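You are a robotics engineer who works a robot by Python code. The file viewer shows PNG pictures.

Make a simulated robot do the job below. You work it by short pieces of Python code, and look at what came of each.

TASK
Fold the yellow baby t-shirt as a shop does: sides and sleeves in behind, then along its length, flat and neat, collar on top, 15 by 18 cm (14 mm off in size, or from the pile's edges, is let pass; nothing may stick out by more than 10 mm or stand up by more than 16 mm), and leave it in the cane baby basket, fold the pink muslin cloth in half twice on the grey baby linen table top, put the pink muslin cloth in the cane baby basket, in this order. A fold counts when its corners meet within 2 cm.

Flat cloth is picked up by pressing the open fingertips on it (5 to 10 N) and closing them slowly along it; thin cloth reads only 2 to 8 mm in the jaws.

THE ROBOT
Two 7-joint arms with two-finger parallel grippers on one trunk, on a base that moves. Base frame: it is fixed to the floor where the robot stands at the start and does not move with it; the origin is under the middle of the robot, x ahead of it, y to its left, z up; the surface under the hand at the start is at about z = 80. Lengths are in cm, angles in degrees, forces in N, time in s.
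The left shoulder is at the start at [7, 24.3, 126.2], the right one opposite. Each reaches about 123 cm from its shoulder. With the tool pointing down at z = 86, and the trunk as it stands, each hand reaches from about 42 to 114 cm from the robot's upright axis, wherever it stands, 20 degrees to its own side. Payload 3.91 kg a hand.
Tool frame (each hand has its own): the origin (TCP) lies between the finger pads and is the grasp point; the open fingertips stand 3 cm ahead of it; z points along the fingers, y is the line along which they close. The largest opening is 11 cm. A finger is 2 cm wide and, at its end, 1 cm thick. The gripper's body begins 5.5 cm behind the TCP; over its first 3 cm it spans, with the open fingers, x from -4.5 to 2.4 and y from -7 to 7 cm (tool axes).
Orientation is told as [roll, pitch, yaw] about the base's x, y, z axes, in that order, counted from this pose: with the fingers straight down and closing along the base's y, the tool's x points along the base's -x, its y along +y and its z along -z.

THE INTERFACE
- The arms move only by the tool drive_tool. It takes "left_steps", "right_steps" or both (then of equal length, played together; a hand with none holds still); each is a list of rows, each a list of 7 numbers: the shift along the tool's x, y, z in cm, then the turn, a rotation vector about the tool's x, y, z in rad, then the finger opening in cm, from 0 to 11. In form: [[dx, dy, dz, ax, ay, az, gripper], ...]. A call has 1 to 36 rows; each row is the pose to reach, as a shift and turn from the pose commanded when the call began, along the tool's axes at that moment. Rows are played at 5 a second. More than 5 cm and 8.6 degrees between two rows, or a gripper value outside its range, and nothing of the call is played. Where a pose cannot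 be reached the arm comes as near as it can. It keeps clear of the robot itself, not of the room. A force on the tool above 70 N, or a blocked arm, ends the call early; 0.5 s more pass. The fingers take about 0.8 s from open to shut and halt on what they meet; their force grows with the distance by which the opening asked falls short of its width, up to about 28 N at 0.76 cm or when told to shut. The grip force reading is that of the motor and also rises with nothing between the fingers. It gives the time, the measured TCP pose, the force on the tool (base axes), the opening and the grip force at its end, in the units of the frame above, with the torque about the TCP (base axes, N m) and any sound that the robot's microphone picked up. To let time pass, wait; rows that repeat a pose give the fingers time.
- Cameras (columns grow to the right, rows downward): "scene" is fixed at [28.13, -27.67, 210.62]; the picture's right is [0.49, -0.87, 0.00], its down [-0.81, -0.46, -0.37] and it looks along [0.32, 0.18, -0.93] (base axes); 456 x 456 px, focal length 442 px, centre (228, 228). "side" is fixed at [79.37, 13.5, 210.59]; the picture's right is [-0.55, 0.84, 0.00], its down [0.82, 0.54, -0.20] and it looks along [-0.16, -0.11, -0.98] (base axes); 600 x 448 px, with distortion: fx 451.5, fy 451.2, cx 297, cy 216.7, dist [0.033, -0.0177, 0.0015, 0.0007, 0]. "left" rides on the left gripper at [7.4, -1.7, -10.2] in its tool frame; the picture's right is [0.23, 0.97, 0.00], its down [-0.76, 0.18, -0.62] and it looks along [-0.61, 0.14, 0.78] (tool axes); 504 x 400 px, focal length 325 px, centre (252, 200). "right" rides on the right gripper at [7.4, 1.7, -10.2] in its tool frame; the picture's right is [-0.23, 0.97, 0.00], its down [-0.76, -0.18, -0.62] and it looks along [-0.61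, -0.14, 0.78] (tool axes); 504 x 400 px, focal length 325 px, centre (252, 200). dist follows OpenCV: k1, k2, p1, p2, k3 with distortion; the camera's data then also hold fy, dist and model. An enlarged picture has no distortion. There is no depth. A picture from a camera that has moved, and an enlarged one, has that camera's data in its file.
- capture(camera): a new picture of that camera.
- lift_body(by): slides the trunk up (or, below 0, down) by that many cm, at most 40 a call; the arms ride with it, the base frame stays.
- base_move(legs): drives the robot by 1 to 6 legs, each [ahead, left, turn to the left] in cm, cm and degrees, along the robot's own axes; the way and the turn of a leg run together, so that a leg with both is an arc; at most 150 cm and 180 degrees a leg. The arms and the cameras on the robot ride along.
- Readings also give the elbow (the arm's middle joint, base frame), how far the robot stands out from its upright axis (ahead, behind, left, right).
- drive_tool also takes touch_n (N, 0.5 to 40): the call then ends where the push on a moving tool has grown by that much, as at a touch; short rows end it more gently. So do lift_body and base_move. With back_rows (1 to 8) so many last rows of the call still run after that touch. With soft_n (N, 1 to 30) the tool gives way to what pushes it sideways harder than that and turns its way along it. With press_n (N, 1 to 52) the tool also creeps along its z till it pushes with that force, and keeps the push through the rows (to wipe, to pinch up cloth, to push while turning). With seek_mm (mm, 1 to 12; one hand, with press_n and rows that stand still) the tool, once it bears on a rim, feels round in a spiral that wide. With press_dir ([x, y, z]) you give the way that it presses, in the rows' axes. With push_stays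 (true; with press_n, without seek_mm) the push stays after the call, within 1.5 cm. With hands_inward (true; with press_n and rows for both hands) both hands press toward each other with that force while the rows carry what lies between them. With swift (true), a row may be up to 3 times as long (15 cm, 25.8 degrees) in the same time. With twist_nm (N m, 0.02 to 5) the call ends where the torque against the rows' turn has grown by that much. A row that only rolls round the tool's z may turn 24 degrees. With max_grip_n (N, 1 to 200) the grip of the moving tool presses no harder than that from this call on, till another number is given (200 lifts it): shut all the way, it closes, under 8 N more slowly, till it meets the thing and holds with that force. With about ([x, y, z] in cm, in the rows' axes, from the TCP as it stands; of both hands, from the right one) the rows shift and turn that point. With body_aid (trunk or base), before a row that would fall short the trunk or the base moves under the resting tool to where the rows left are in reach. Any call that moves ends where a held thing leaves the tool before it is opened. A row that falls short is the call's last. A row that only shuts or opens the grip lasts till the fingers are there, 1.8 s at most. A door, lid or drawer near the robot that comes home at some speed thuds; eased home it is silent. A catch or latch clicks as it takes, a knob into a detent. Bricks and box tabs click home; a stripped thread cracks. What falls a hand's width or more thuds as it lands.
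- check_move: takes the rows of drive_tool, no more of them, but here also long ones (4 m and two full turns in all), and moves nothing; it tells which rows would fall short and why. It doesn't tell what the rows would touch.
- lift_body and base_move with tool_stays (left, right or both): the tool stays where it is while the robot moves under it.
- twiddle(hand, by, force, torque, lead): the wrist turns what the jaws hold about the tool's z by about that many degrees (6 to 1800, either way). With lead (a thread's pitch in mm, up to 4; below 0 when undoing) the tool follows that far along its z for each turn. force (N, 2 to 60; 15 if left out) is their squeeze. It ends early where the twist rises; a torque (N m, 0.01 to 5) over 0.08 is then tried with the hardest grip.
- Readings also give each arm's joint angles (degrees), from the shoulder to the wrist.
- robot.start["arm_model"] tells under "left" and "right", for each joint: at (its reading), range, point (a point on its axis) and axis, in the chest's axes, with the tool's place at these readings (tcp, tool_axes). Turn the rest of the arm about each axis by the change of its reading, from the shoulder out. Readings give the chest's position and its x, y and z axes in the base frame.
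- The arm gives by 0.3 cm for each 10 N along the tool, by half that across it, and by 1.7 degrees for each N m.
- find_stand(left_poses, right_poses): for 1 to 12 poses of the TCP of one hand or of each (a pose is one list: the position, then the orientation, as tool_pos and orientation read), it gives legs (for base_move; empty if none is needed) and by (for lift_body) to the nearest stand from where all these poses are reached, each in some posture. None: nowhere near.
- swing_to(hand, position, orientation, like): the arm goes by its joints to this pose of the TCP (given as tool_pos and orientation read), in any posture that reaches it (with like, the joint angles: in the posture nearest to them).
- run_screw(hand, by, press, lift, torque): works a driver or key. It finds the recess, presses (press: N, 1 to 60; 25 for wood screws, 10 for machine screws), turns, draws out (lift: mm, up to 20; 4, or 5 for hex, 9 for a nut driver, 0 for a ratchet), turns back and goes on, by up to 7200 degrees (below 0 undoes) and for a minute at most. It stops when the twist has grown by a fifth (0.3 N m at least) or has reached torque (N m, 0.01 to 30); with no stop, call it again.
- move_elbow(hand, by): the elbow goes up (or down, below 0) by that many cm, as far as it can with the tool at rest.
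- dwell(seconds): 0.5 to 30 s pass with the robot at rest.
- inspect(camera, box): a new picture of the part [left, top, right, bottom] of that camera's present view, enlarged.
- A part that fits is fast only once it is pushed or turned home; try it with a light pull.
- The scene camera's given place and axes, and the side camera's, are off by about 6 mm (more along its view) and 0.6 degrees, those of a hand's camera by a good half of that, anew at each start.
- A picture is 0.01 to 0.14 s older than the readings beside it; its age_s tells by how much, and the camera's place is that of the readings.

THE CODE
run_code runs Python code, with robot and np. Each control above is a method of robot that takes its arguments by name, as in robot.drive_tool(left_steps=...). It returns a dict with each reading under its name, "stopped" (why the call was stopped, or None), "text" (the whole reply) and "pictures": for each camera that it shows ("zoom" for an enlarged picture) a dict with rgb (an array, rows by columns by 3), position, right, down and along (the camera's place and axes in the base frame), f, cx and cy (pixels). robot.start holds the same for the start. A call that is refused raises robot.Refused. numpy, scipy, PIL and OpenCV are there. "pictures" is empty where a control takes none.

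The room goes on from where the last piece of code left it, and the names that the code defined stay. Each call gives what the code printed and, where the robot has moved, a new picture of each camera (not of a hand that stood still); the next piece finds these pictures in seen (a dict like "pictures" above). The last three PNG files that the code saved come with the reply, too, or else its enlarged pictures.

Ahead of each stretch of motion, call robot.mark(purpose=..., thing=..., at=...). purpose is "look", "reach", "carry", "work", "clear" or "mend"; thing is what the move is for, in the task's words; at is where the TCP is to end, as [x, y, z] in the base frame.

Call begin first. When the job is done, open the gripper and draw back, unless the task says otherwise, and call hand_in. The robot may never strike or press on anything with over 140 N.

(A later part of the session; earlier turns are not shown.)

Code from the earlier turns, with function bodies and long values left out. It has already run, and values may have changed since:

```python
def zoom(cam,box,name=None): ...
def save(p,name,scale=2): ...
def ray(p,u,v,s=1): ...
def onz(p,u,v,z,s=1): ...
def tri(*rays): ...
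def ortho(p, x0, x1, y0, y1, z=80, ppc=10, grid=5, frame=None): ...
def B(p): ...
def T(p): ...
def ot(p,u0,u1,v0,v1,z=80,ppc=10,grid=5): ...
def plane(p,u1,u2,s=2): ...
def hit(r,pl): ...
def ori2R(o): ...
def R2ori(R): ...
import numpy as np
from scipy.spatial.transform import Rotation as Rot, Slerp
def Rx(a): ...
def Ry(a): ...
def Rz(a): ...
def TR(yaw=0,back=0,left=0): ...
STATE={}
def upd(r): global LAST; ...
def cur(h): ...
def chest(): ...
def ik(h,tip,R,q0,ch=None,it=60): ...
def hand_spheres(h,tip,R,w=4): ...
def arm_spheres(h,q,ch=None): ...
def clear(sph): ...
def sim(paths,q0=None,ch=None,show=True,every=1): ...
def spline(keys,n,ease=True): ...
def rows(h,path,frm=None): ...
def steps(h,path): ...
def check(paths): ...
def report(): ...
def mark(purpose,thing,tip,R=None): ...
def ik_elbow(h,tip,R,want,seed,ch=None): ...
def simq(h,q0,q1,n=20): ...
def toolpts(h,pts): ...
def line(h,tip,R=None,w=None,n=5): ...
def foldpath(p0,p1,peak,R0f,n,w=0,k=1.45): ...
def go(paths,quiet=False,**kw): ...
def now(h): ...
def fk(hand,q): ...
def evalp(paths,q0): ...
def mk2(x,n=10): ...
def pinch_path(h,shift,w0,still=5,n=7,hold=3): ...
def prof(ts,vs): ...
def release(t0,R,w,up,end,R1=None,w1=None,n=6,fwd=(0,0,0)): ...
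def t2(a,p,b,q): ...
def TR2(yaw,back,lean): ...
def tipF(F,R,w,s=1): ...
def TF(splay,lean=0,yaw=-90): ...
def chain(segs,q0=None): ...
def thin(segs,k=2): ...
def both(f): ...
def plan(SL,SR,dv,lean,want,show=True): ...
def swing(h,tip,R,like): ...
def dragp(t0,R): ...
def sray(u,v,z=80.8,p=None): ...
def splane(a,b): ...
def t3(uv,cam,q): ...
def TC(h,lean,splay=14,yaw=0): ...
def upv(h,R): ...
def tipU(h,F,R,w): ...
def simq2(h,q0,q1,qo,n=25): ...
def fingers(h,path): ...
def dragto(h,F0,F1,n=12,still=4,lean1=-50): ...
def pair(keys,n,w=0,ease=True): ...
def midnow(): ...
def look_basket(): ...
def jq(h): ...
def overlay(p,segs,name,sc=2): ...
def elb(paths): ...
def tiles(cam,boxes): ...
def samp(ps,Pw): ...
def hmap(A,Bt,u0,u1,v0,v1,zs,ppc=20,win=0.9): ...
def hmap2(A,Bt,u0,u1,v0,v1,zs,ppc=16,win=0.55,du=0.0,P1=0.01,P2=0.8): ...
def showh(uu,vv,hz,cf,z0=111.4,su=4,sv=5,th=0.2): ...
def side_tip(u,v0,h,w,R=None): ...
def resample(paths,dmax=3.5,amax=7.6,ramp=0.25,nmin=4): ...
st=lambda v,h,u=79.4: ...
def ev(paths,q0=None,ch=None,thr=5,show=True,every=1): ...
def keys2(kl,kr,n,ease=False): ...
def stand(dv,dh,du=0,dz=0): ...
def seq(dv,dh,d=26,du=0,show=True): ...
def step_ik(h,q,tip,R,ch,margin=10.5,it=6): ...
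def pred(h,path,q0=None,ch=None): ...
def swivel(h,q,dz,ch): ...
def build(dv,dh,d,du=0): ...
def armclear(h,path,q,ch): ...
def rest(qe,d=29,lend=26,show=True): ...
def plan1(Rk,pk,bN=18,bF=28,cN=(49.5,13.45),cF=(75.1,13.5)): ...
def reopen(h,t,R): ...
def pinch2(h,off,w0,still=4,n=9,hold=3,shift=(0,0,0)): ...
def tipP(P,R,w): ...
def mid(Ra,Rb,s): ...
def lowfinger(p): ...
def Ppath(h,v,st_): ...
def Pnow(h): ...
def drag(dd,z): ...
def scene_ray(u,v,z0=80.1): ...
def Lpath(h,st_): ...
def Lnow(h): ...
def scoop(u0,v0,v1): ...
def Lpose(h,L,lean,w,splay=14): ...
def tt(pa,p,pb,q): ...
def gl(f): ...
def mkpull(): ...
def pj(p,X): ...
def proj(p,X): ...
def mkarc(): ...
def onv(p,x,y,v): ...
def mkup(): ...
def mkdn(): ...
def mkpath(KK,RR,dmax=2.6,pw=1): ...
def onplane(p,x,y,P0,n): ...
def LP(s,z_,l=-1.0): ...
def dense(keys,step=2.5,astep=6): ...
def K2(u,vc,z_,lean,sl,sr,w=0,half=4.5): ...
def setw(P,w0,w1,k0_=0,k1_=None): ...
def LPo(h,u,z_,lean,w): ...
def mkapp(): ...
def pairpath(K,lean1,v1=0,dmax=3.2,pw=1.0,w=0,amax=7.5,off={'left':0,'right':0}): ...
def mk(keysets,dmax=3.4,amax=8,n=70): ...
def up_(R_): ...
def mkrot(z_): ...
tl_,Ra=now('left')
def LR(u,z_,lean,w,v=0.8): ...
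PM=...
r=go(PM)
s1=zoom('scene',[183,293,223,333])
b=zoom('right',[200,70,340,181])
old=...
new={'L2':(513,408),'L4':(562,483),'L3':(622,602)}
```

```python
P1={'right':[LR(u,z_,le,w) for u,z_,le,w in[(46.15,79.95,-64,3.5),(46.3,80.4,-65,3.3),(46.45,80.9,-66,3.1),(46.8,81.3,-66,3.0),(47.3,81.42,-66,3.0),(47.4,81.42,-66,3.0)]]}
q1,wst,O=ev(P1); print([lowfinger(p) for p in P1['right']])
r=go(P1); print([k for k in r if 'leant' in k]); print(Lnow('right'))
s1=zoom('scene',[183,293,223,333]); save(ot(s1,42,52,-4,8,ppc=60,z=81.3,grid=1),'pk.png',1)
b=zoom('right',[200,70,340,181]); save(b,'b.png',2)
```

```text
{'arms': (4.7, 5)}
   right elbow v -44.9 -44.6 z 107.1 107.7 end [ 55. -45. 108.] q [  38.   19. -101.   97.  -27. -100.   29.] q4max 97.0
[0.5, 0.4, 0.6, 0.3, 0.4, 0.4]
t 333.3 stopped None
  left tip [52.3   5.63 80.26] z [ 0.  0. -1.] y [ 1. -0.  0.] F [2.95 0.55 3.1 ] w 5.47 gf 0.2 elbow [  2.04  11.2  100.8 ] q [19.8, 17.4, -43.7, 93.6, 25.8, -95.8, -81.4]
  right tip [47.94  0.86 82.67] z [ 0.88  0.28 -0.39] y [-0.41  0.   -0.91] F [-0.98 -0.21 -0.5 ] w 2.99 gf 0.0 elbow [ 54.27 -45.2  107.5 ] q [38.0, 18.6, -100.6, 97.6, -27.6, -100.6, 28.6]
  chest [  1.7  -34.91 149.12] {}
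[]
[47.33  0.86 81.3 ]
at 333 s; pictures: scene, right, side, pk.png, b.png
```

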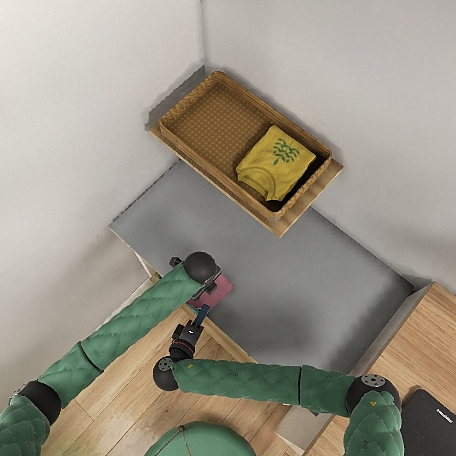

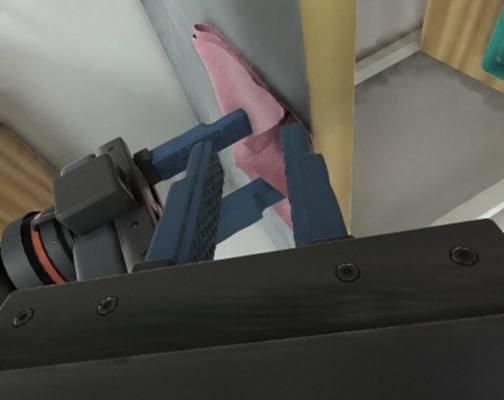

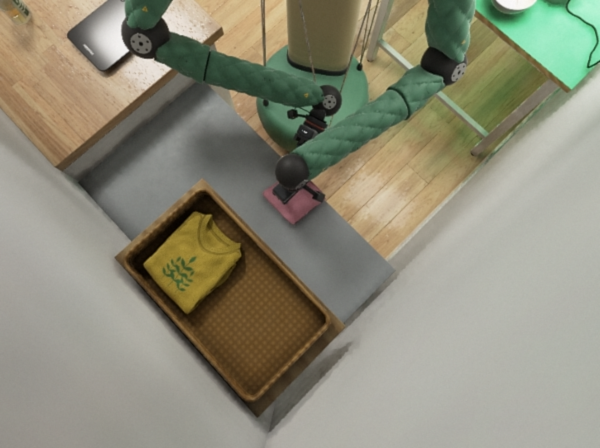

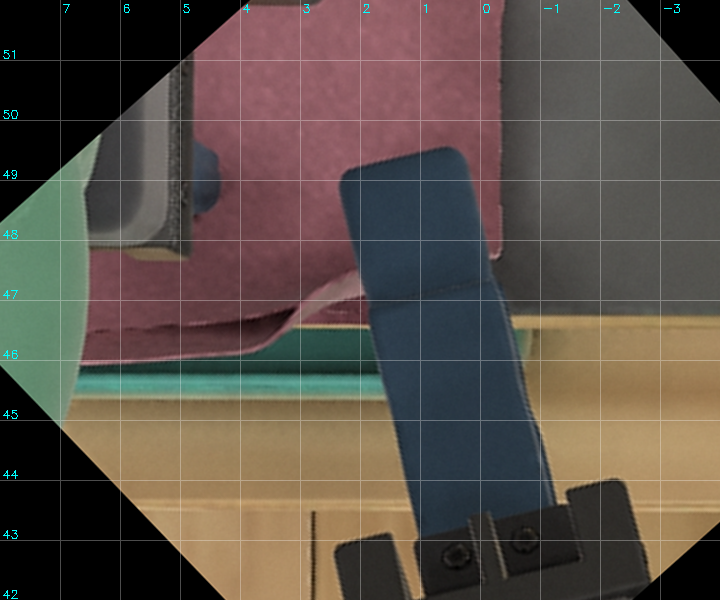

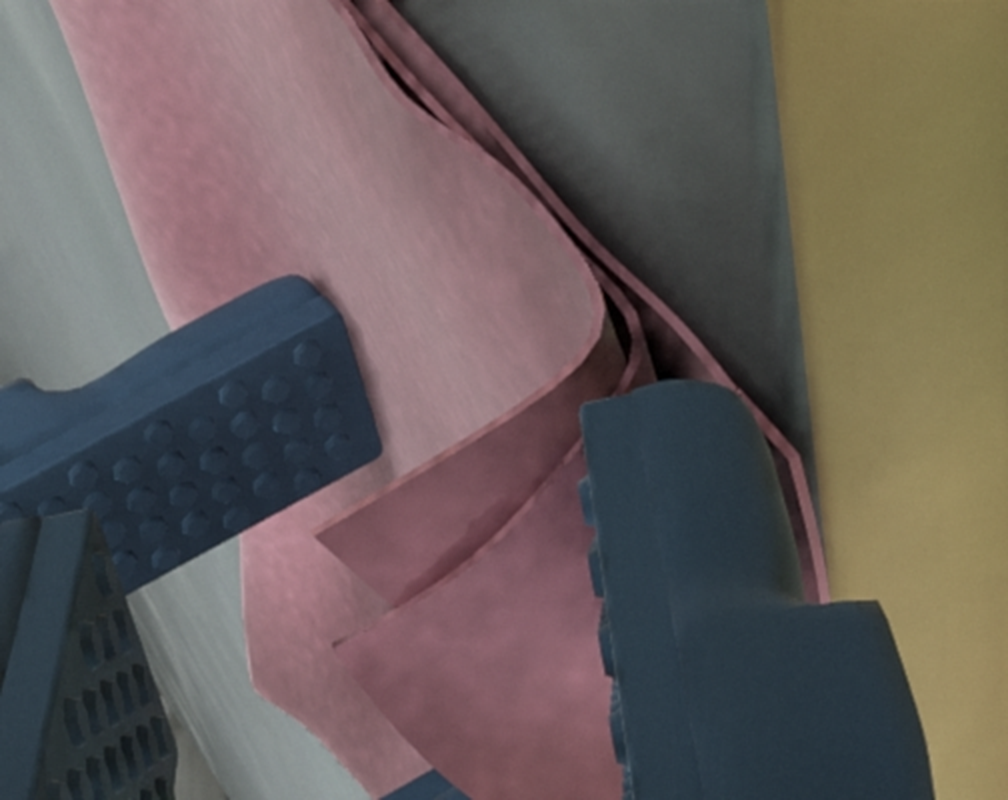

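```python
for nm,pts,vv in[('L4',[(480,145),(570,240),(600,300),(585,360),(450,452),(316,537)],-0.15),('L3',[(600,270),(637,320),(630,380),(520,500),(420,592),(332,647)],0.3),('L2',[(600,245),(740,392)],0.05)]:
    print(nm,[onv(b,(x-14)/2,y/2,vv).round(2).tolist() for x,y in pts])
a=zoom('left',[60,130,200,241]); save(a,'a.png',2)
```

```text
L4 [[50.24, -0.15, 80.51], [48.95, -0.15, 80.55], [48.32, -0.15, 80.7], [47.91, -0.15, 81.05], [47.77, -0.15, 82.1], [47.68, -0.15, 83.08]]
L3 [[49.07, 0.3, 80.33], [48.48, 0.3, 80.4], [48.02, 0.3, 80.73], [47.57, 0.3, 81.81], [47.29, 0.3, 82.67], [47.25, 0.3, 83.32]]
L2 [[49.0, 0.05, 80.33], [47.22, 0.05, 80.39]]
at 333 s; pictures: a.png
```

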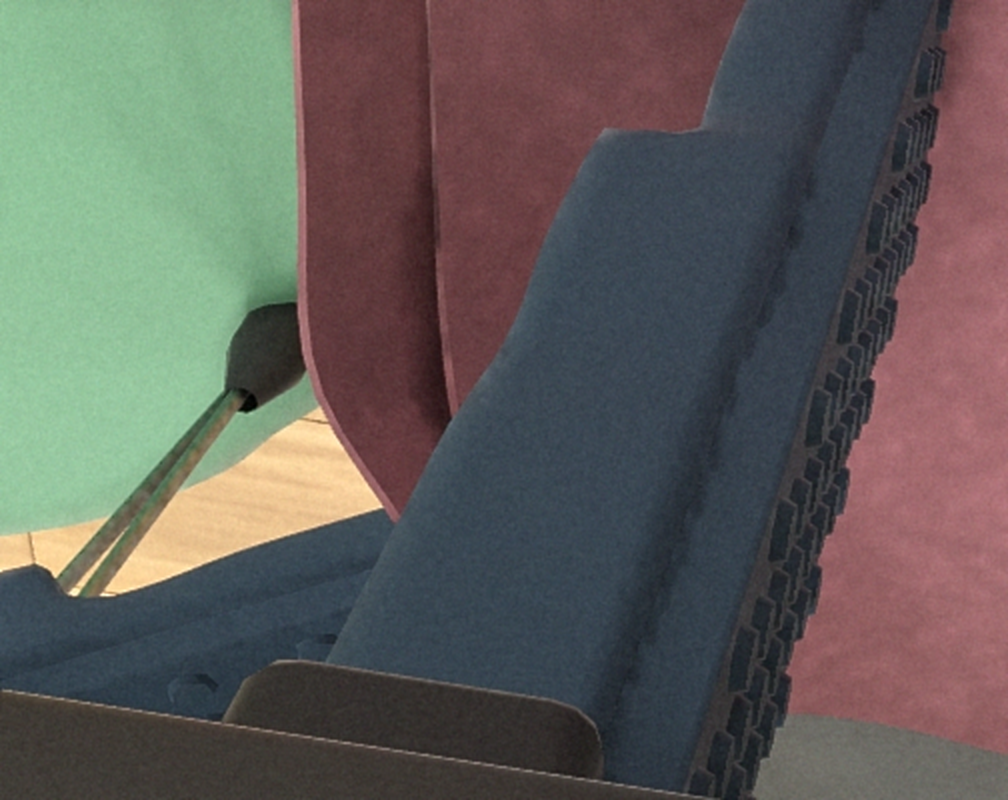

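```python
tl_,Ra=now('left'); RLw=TC('left',-52,splay=20)
PM=mk({'left':[(0.14,tl_+[0,0.3,2.6],Ra,5.5),(0.38,(50.0,10.5,87.0),mid(Ra,RLw,0.3),5),(0.7,(45.0,12.5,87.0),mid(Ra,RLw,0.75),4),(1,(42.5,11.0,85.0),RLw,3.2)],
       'right':[(0.3,)+LR(47.38,81.4,-66,3,v=0.82),(0.85,)+LR(47.4,81.25,-31,3,v=0.85),(1,)+LR(47.4,81.2,-28,2.8,v=0.85)]},dmax=3.4)
print(len(PM['left'])); q1,wst,O=ev(PM); print([lowfinger(p) for p in PM['right']])
PCL={'right':[LR(47.4,81.2,-28,w,v=0.85) for w in(2.0,1.1,0.3,0,0)]}
if min(v[0] for v in wst.values())>2.3:
    mark('mend','pink muslin cloth',PM['right'][-1][0],PM['right'][-1][1])
    r=go(PM); print([k for k in r if 'leant' in k]); print(Lnow('right'))
    b=zoom('right',[180,70,340,197]); save(b,'b.png',2)
    z=zoom('scene',[150,230,250,330]); save(ot(z,40,66,-8,18,ppc=30,z=80.4,grid=2),'pk.png',1)
```

```text
12
{'arms': (4.9, 2)}
   left elbow v 11.6 14.9 z 100.9 103.1 end [-23.  12. 103.] q [  -5.   33.  -24.  107.   65.  -43. -122.] q4max 109.0
   right elbow v -50.9 -45.0 z 107.6 109.4 end [ 57. -51. 109.] q [ 37.  26. -87. 105.   7. -81.  25.] q4max 105.0
[0.4, 0.4, 0.4, 0.4, 0.4, 0.4, 0.4, 0.4, 0.4, 0.5, 0.5, 0.5]
t 337.0 stopped None
  left tip [42.49 10.82 84.98] z [ 0.74 -0.34 -0.58] y [0.62 0.01 0.79] F [-0.31  0.03  0.2 ] w 3.28 gf 0.1 elbow [-23.67  12.2  103.5 ] q [-4.7, 34.1, -24.3, 107.6, 64.3, -42.6, -121.0]
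  right tip [48.54  0.97 81.75] z [ 0.45  0.27 -0.85] y [-0.88  0.   -0.47] F [-0.86 -0.29 -0.2 ] w 2.81 gf 0.1 elbow [ 56.72 -51.21 109.2 ] q [37.0, 25.7, -86.3, 105.0, 6.3, -81.3, 25.3]
  chest [  1.47 -34.88 149.18] {}
[]
[47.3   0.97 81.09]
at 337 s; pictures: scene, right, left, side, b.png, pk.png
```

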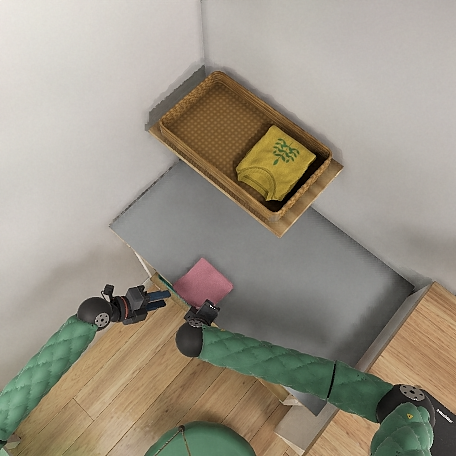

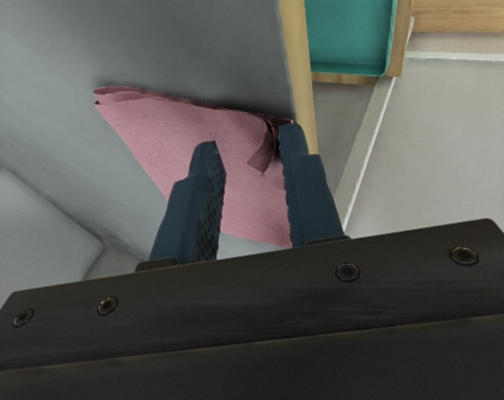

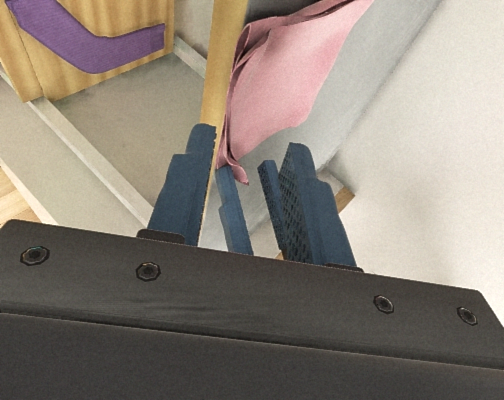

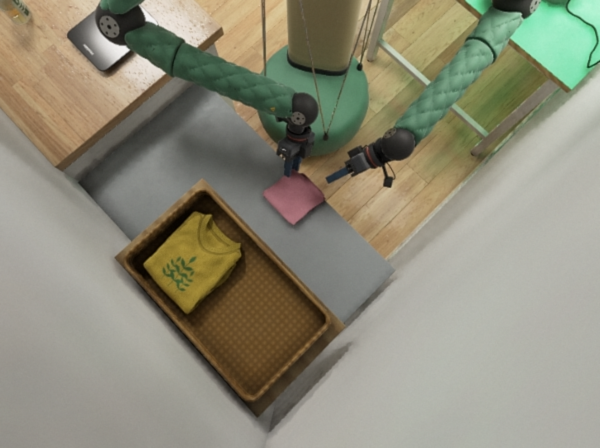

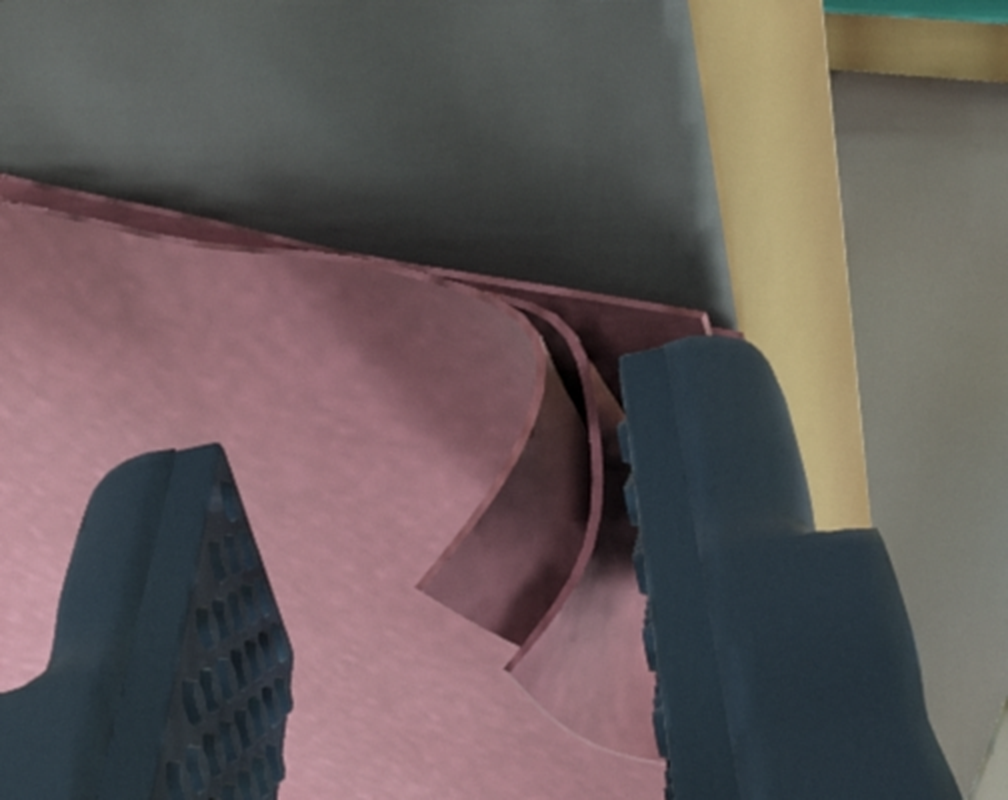

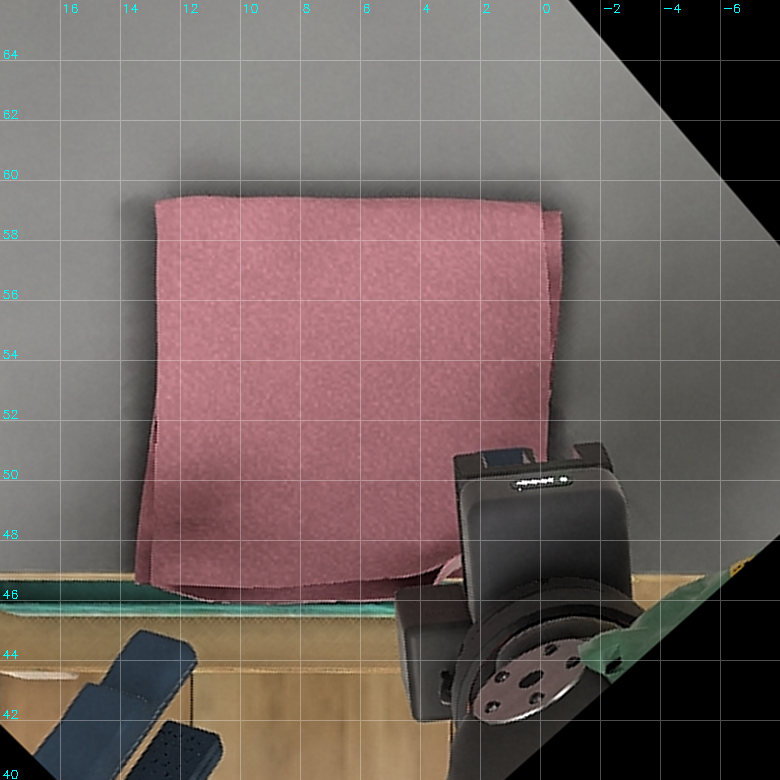

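```python
print('L2',T(onz(b,705/2,312/2,80.25)),'L1',T(onz(b,745/2,335/2,80.1)))
print('L4 tip',onv(b,417/2,588/2,-0.15),'L3 tip',onv(b,507/2,668/2,0.3))
r=go(PCL); print(STATE['right_gripper_width'])
b=zoom('right',[190,90,330,201]); save(b,'b0.png',1)
if 0.15<STATE['right_gripper_width']<0.5:
    P1=mk({'right':[(0.5,(47.9,1.3,84.2),TC('right',-30,splay=14),0),(1,(48.3,2.4,86.6),TC('right',-32,splay=14),0)]},dmax=2.0)
    q1,wst,O=ev(P1)
    r=go(P1)
    a=zoom('left',[150,0,380,182]); save(a,'a.png',2)
    z=zoom('scene',[150,230,250,330]); save(ot(z,40,66,-8,18,ppc=30,z=80.4,grid=2),'pk.png',1)
```

```text
L2 [47.02  0.08 80.25] L1 [46.81  0.4  80.1 ]
L4 tip [47.86 -0.15 83.26] L3 tip [47.25  0.3  83.42]
t 338.1 stopped None
  left tip [42.49 10.79 84.97] z [ 0.74 -0.34 -0.58] y [0.62 0.01 0.79] F [-0.59 -0.13  0.3 ] w 3.28 gf 0.1 elbow [-23.57  12.22 103.5 ] q [-4.7, 34.0, -24.3, 107.6, 64.3, -42.6, -121.0]
  right tip [47.3   0.93 81.15] z [ 0.45  0.27 -0.85] y [-0.88 -0.   -0.47] F [-0.49 -0.11  0.9 ] w 0.22 gf 28.1 elbow [ 56.05 -50.95 108.6 ] q [36.2, 25.0, -86.7, 104.8, 5.3, -81.8, 25.8]
  chest [  1.44 -34.88 149.18] {}
0.22
{}
   right elbow v -50.6 -48.4 z 109.0 110.0 end [ 57. -48. 110.] q [ 39.  24. -86. 107.   6. -89.  24.] q4max 107.0
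t 339.5 stopped None
  left tip [42.5  10.8  84.96] z [ 0.74 -0.34 -0.58] y [0.62 0.01 0.79] F [-0.51 -0.01  0.3 ] w 3.28 gf 0.0 elbow [-23.67  12.2  103.4 ] q [-4.7, 34.0, -24.3, 107.6, 64.3, -42.6, -121.0]
  right tip [48.18  2.53 86.46] z [ 0.51  0.24 -0.82] y [-0.85 -0.   -0.53] F [-0.45 -0.3  -0.6 ] w 0.22 gf 28.1 elbow [ 57.26 -48.54 109.7 ] q [39.1, 23.5, -86.0, 107.5, 5.8, -89.4, 24.4]
  chest [  1.46 -34.83 149.16] {}
at 340 s; pictures: scene, right, side, b0.png, a.png, pk.png
```

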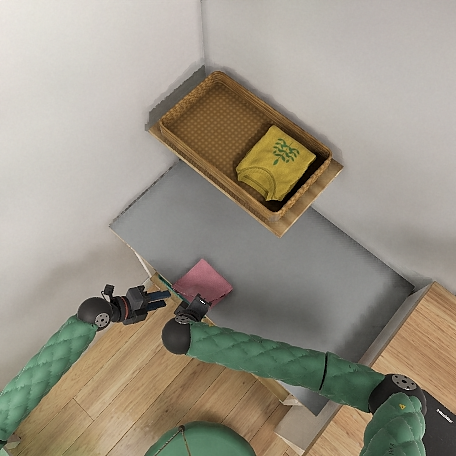

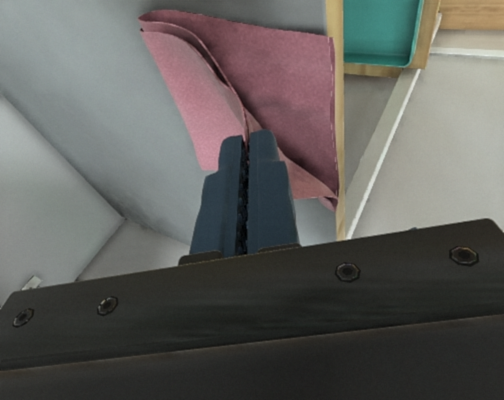

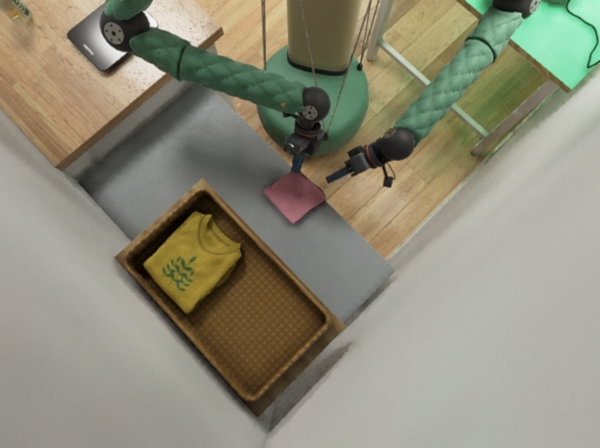

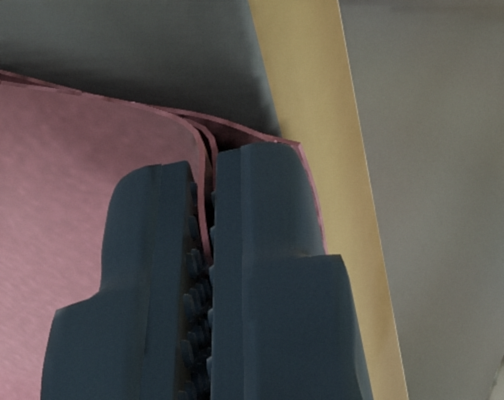

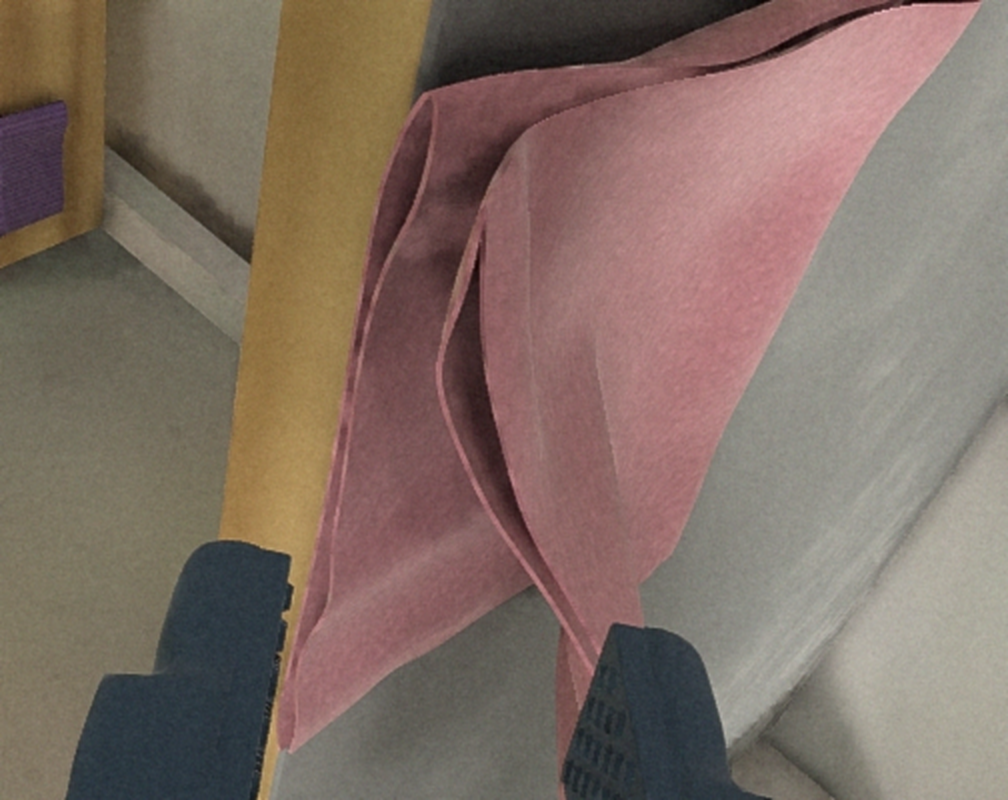

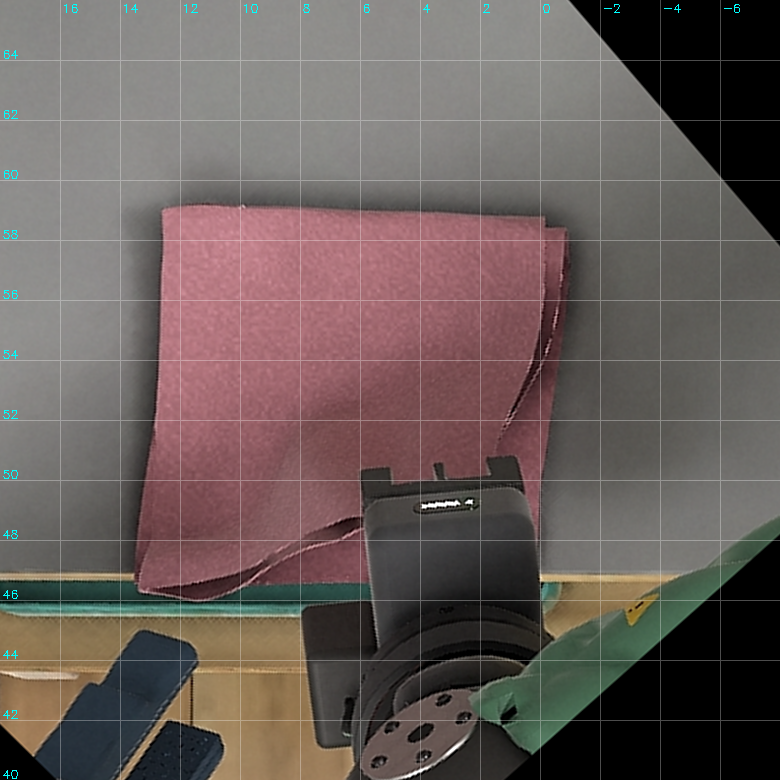

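```python
import cv2
cam=T(np.array(z['position']))
L3e=np.array([(487,200),(465,270),(443,345),(440,375),(452,430),(490,510),(540,590),(590,668)],float)/2
L4e=np.array([(487,200),(482,260),(485,350),(497,430),(522,520),(560,600),(595,660)],float)/2
def cross(P,curve):
    best=None
    for zz in np.arange(80,88,0.02):
        X=cam+(np.array([P[0],P[1],80.4])-cam)*(zz-cam[2])/(80.4-cam[2]); p=pj(a,X)
        for c0,c1 in zip(curve[:-1],curve[1:]):
            t=np.clip((p-c0)@(c1-c0)/((c1-c0)@(c1-c0)),0,1); dd=np.linalg.norm(c0+t*(c1-c0)-p)
            if best is None or dd<best[0]: best=(dd,X)
    return round(best[0],1),best[1].round(2).tolist()
for P in[(46.3,13.3),(46.05,12),(46.05,11),(46.4,10),(47.0,9),(47.7,8),(48.1,7)]: print('L3',cross(P,L3e))
for P in[(46.4,12),(46.6,11),(46.85,10),(47.4,9),(48.1,8),(48.5,7)]: print('L4',cross(P,L4e))
print('bottom tube end',[onv(a,428/2,95/2,vv).round(2).tolist() for vv in(13,13.4)])
pr=seen['right']; print('L2',T(onz(pr,331,37,80.25)))
s1=zoom('scene',[165,278,215,328]); save(s1,'s1.png',2)
```

```text
L3 (np.float64(8.0), [46.18, 12.97, 81.66])
L3 (np.float64(0.3), [45.93, 11.69, 81.64])
L3 (np.float64(0.1), [45.93, 10.69, 81.66])
L3 (np.float64(0.0), [46.26, 9.66, 81.84])
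L3 (np.float64(0.0), [46.82, 8.6, 82.12])
L3 (np.float64(0.1), [47.52, 7.63, 82.08])
L3 (np.float64(3.3), [47.64, 6.12, 84.48])
L4 (np.float64(0.2), [46.26, 11.66, 81.76])
L4 (np.float64(0.0), [46.43, 10.6, 82.04])
L4 (np.float64(0.1), [46.63, 9.5, 82.52])
L4 (np.float64(0.1), [47.16, 8.49, 82.62])
L4 (np.float64(0.0), [47.87, 7.55, 82.44])
L4 (np.float64(0.0), [48.1, 6.27, 83.82])
bottom tube end [[46.7, 13.0, 80.04], [46.13, 13.4, 80.45]]
L2 [46.63  0.4  80.25]
at 340 s; pictures: s1.png
```

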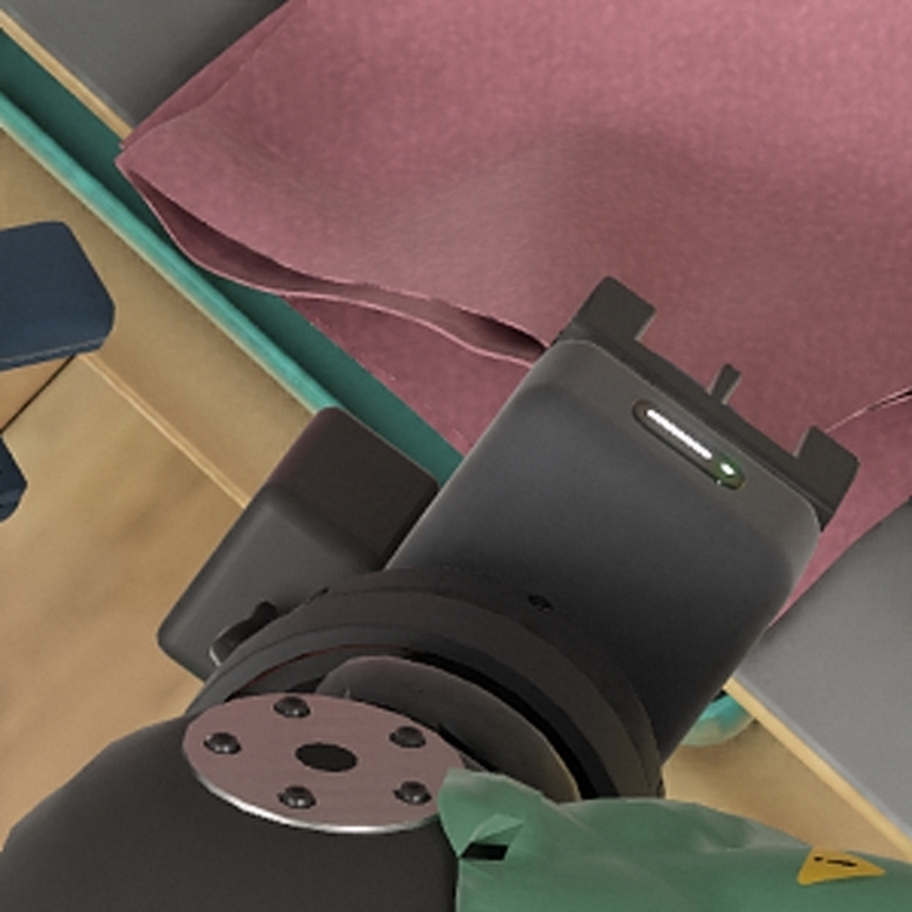

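```python
PM=mk({'right':[(1,(49.8,3.1,88.3),TC('right',-30,splay=14),0)],'left':[(1,(44.2,10.9,84.8),TC('left',-50,splay=20),3.6)]},dmax=1.5)
q1,wst,O=ev(PM)
mark('mend','pink muslin cloth',PM['left'][-1][0],PM['left'][-1][1])
r=go(PM)
a=zoom('left',[150,20,380,202]); save(a,'a.png',2)
z=zoom('scene',[160,265,230,335]); save(ot(z,42,56,-2,16,ppc=45,z=80.4,grid=1),'pk.png',1)
```

```text
{'arms': (4.8, 3)}
   right elbow v -48.4 -48.3 z 110.2 110.9 end [ 58. -48. 111.] q [ 40.  24. -84. 107.  10. -88.  23.] q4max 107.0
   left elbow v 12.7 12.7 z 102.5 103.0 end [-21.  13. 103.] q [  -2.   33.  -25.  106.   62.  -45. -119.] q4max 107.0
t 340.7 stopped None
  left tip [44.17 10.72 84.74] z [ 0.72 -0.34 -0.6 ] y [0.64 0.01 0.77] F [-0.66 -0.25  0.2 ] w 3.67 gf 0.1 elbow [-21.75  12.32 102.9 ] q [-2.6, 32.9, -25.3, 106.5, 62.3, -44.5, -118.6]
  right tip [49.63  3.18 88.17] z [ 0.49  0.24 -0.84] y [-0.86 -0.   -0.5 ] F [-1.17 -0.26 -0.4 ] w 0.22 gf 28.3 elbow [ 58.33 -48.3  110.8 ] q [40.6, 24.0, -84.7, 108.0, 9.3, -89.1, 23.3]
  chest [  1.52 -34.84 149.17] {}
at 341 s; pictures: scene, right, left, side, a.png, pk.png
```

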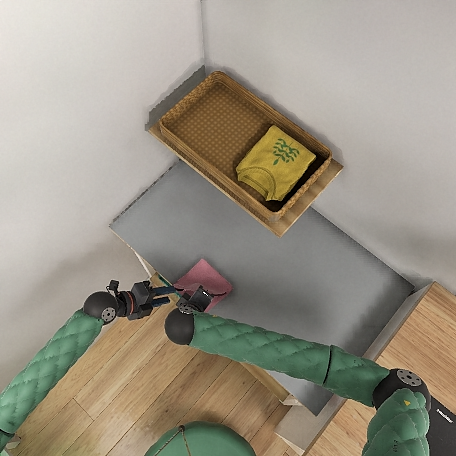

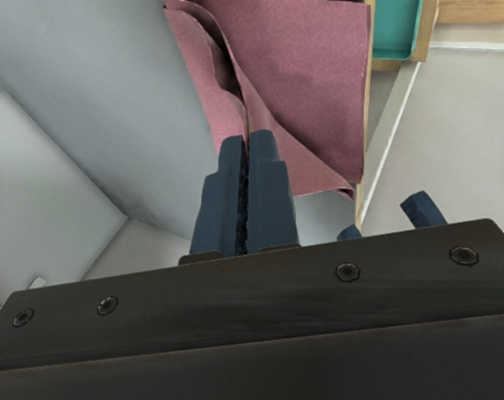

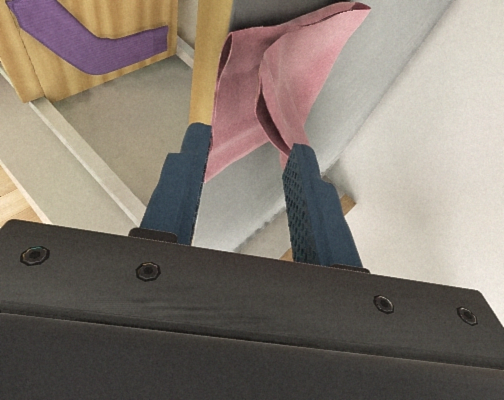

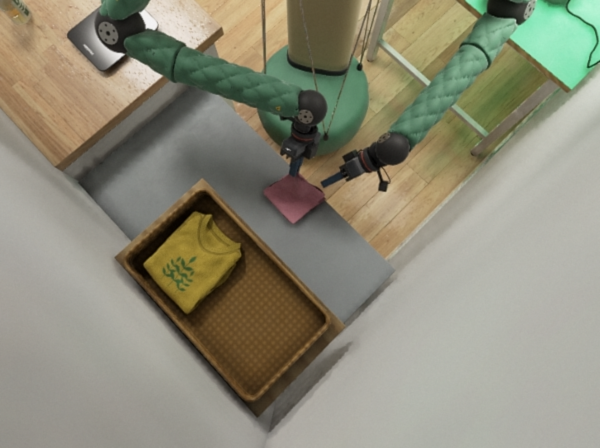

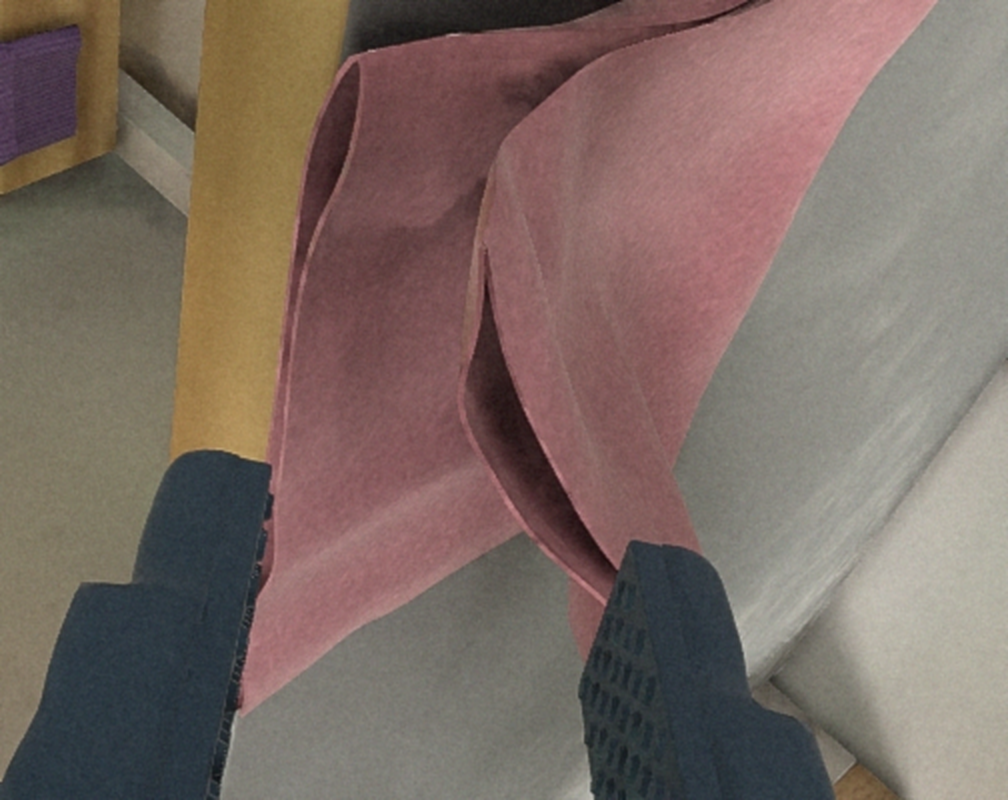

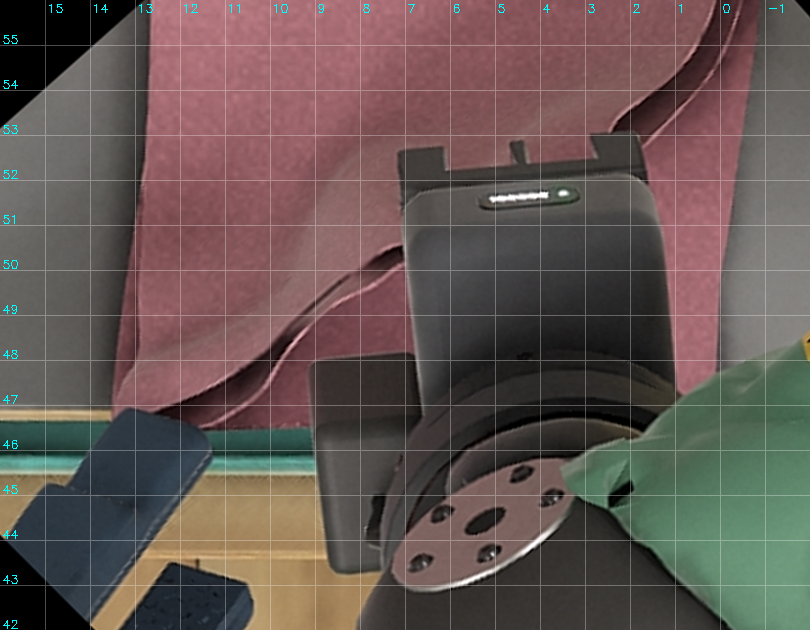

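```python
L3e=np.array([(487,245),(478,300),(465,370),(462,410),(480,470),(520,525),(570,570),(608,605)],float)/2
L4e=np.array([(487,245),(495,310),(512,380),(540,445),(580,515),(618,570)],float)/2
for P in[(46.5,11.8),(46.9,10.8),(47.8,10),(48.9,9),(49.5,8)]: print('L3',cross(P,L3e))
for P in[(47.05,12),(47.5,11),(48.2,10),(49.2,9),(50.1,8)]: print('L4',cross(P,L4e))
print('tube end',[onv(a,487/2,245/2,vv).round(2).tolist() for vv in(12.6,12.9,13.1)])
print('crease',[onv(a,x/2,y/2,vv).round(2).tolist() for x,y,vv in[(500,150,12.8),(580,70,12.6),(700,22,12.6)]])
b=zoom('right',[250,110,390,221]); save(b,'b.png',2)
```

```text
L3 (np.float64(0.2), [46.26, 11.19, 82.82])
L3 (np.float64(0.1), [46.67, 10.25, 82.66])
L3 (np.float64(0.1), [47.63, 9.62, 81.98])
L3 (np.float64(0.0), [48.8, 8.82, 81.2])
L3 (np.float64(0.1), [49.45, 7.91, 80.82])
L4 (np.float64(0.2), [46.82, 11.43, 82.64])
L4 (np.float64(0.1), [47.23, 10.39, 82.9])
L4 (np.float64(0.0), [47.92, 9.41, 82.86])
L4 (np.float64(0.1), [49.03, 8.68, 81.8])
L4 (np.float64(0.1), [50.01, 7.84, 81.14])
tube end [[46.22, 12.6, 82.68], [45.88, 12.9, 82.9], [45.66, 13.1, 83.04]]
crease [[47.27, 12.8, 81.82], [49.55, 12.6, 81.09], [51.86, 12.6, 81.17]]
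at 341 s; pictures: b.png
```

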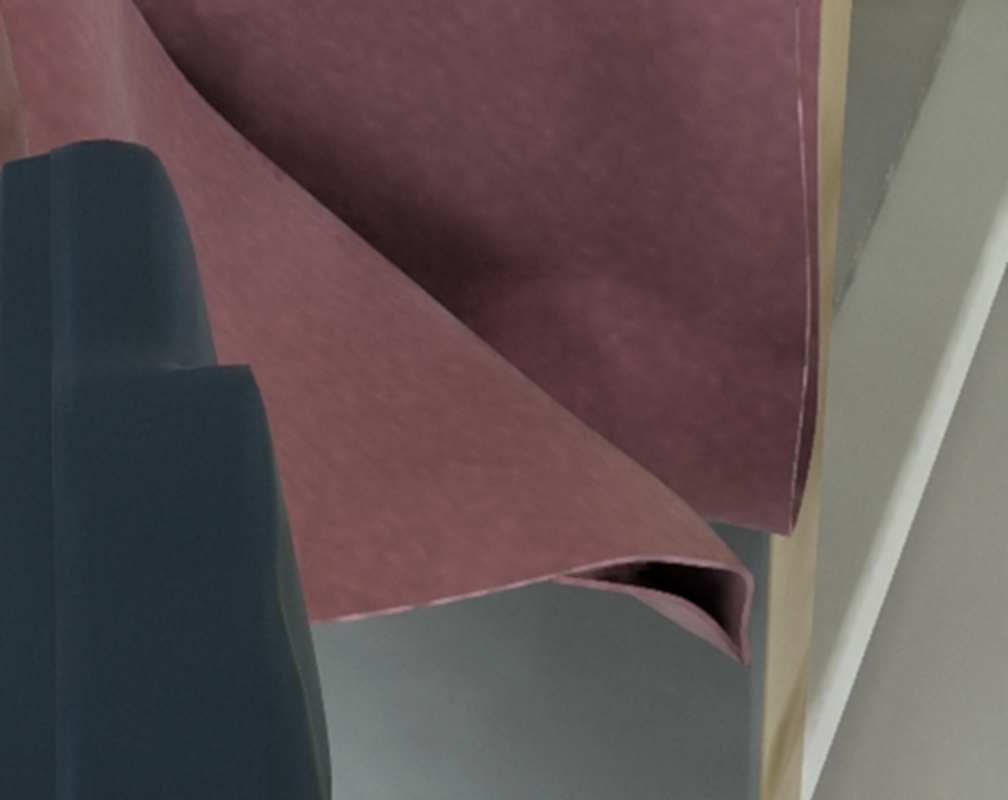

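```python
def cross2(o,d_,pic,curve):
    best=None
    for t_ in np.arange(3,150,0.02):
        X=o+d_*t_
        if not(79.5<X[2]<90): continue
        p=pj(pic,X)
        for c0,c1 in zip(curve[:-1],curve[1:]):
            t=np.clip((p-c0)@(c1-c0)/((c1-c0)@(c1-c0)),0,1); dd=np.linalg.norm(c0+t*(c1-c0)-p)
            if best is None or dd<best[0]: best=(dd,X)
    return round(float(best[0]),1),best[1].round(2).tolist()
for nm,pts,cv_ in[('L3',[(748,662),(750,575),(720,558),(640,558),(550,578),(400,608),(312,622)],L3e),('L4',[(700,622),(650,595),(560,580)],L4e)]:
    for x,y in pts:
        o,d_=ray(b,x/2,y/2); o=T(o); d_=T(d_); d_/=np.linalg.norm(d_); print(nm,(x,y),cross2(o,d_,a,cv_))
print('bottom tube end',tt(b,(792/2,533/2),a,(357/2,58/2)))
```

```text
L3 (748, 662) (0.0, [45.81, 10.13, 84.67])
L3 (750, 575) (0.1, [46.33, 11.45, 82.74])
L3 (720, 558) (0.0, [46.27, 9.67, 83.97])
L3 (640, 558) (0.0, [46.76, 9.03, 84.65])
L3 (550, 578) (3.5, [47.26, 8.52, 85.44])
L3 (400, 608) (46.9, [48.29, 8.4, 86.18])
L3 (312, 622) (70.5, [48.87, 8.24, 86.64])
L4 (700, 622) (0.1, [46.45, 10.69, 83.97])
L4 (650, 595) (0.1, [46.81, 10.05, 84.27])
L4 (560, 580) (0.0, [47.33, 9.04, 85.06])
bottom tube end (array([46.38, 13.38, 80.51]), array([0.13, 0.13]))
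at 341 s; pictures: none, as the robot has not moved
```

```python
print('tube end',tt(b,(748/2,662/2),a,(487/2,245/2)))
print('bulge',tt(b,(752/2,578/2),a,(461/2,395/2)))
def sc(P,pic,xy):
    d0=np.array([P[0],P[1],80.4])-cam; d0/=np.linalg.norm(d0); o,d_=ray(pic,*xy); o=T(o); d_=T(d_); d_/=np.linalg.norm(d_)
    x=np.linalg.lstsq(np.array([d0,-d_]).T,o-cam,rcond=None)[0]; return (cam+x[0]*d0).round(2),(o+x[1]*d_).round(2)
print(sc((46.7,13.5),b,(374,331)),sc((46.5,11.6),b,(376,289)))
R3=np.array([(750,575),(720,558),(640,558),(550,578),(400,608),(312,622)],float)/2
for P in[(46.9,10.8),(47.8,10),(48.9,9),(49.5,8)]:
    d0=np.array([P[0],P[1],80.4])-cam; d0/=np.linalg.norm(d0); print(P,cross2(cam,d0,b,R3))
```

```text
tube end (array([46.22, 12.69, 82.79]), array([0.1, 0.1]))
bulge (array([46.12, 10.88, 83.1 ]), array([0.11, 0.11]))
(array([46.46, 12.88, 82.74]), array([46.33, 12.9 , 82.73])) (array([46.22, 10.9 , 83.18]), array([46.2 , 10.91, 83.18]))
(46.9, 10.8) (0.3, [46.55, 9.97, 83.8])
(47.8, 10) (0.0, [47.28, 8.88, 85.13])
(48.9, 9) (0.3, [48.13, 7.51, 86.89])
(49.5, 8) (30.6, [48.59, 6.36, 87.78])
at 341 s; pictures: none, as the robot has not moved
```

```python
def roll(R_,deg): return Rot.from_rotvec(R_[:,2]*np.radians(deg)).as_matrix()@R_
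RC=roll(TC('left',-42,splay=10),20)
if up_(RC)[1]<0: RC=roll(TC('left',-42,splay=10),-20)
nn=up_(RC); print(nn.round(2),RC[:,2].round(2))
G_=np.array([47.25,10.75,82.0])
pre_=G_+nn*1.0
PM=mk({'left':[(0.5,pre_-2.6*RC[:,2]+[0,-0.3,-0.2],RC,3.6),(1,pre_,RC,3.6)]},dmax=2.0)
print(len(PM['left'])); q1,wst,O=ev(PM); print([lowfinger(p) for p in PM['left']])
if min(v[0] for v in wst.values())>1.8:
    mark('mend','pink muslin cloth',G_,RC)
    r=go(PM); print([k for k in r if 'leant' in k])
    a=zoom('left',[160,50,360,209]); save(a,'a.png',2)
    b=zoom('right',[270,120,410,231]); save(b,'b.png',2)
```

```text
[0.74 0.34 0.58] [ 0.66 -0.17 -0.73]
7
{'arms': (2.2, 6)}
   left elbow v 5.5 12.2 z 98.3 102.2 end [-16.   5.  98.] q [ -1.  22. -21. 104.  39. -56. -89.] q4max 107.0
[4.7, 4.4, 4.1, 3.8, 3.1, 1.8, 1.2]
t 342.6 stopped None
  left tip [48.04 10.89 82.54] z [ 0.66 -0.18 -0.73] y [0.74 0.34 0.58] F [-0.39 -0.09 -0.1 ] w 3.67 gf 0.0 elbow [-16.19   5.65  98.8 ] q [-1.6, 22.5, -21.9, 105.0, 39.3, -55.2, -87.9]
  right tip [49.64  3.17 88.16] z [ 0.49  0.24 -0.84] y [-0.86 -0.   -0.5 ] F [-1.04  0.08  0.1 ] w 0.22 gf 28.4 elbow [ 58.33 -48.3  110.9 ] q [40.6, 24.0, -84.7, 107.9, 9.2, -89.1, 23.4]
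  chest [  1.59 -34.9  149.24] {}
[]
at 343 s; pictures: scene, left, side, a.png, b.png
```

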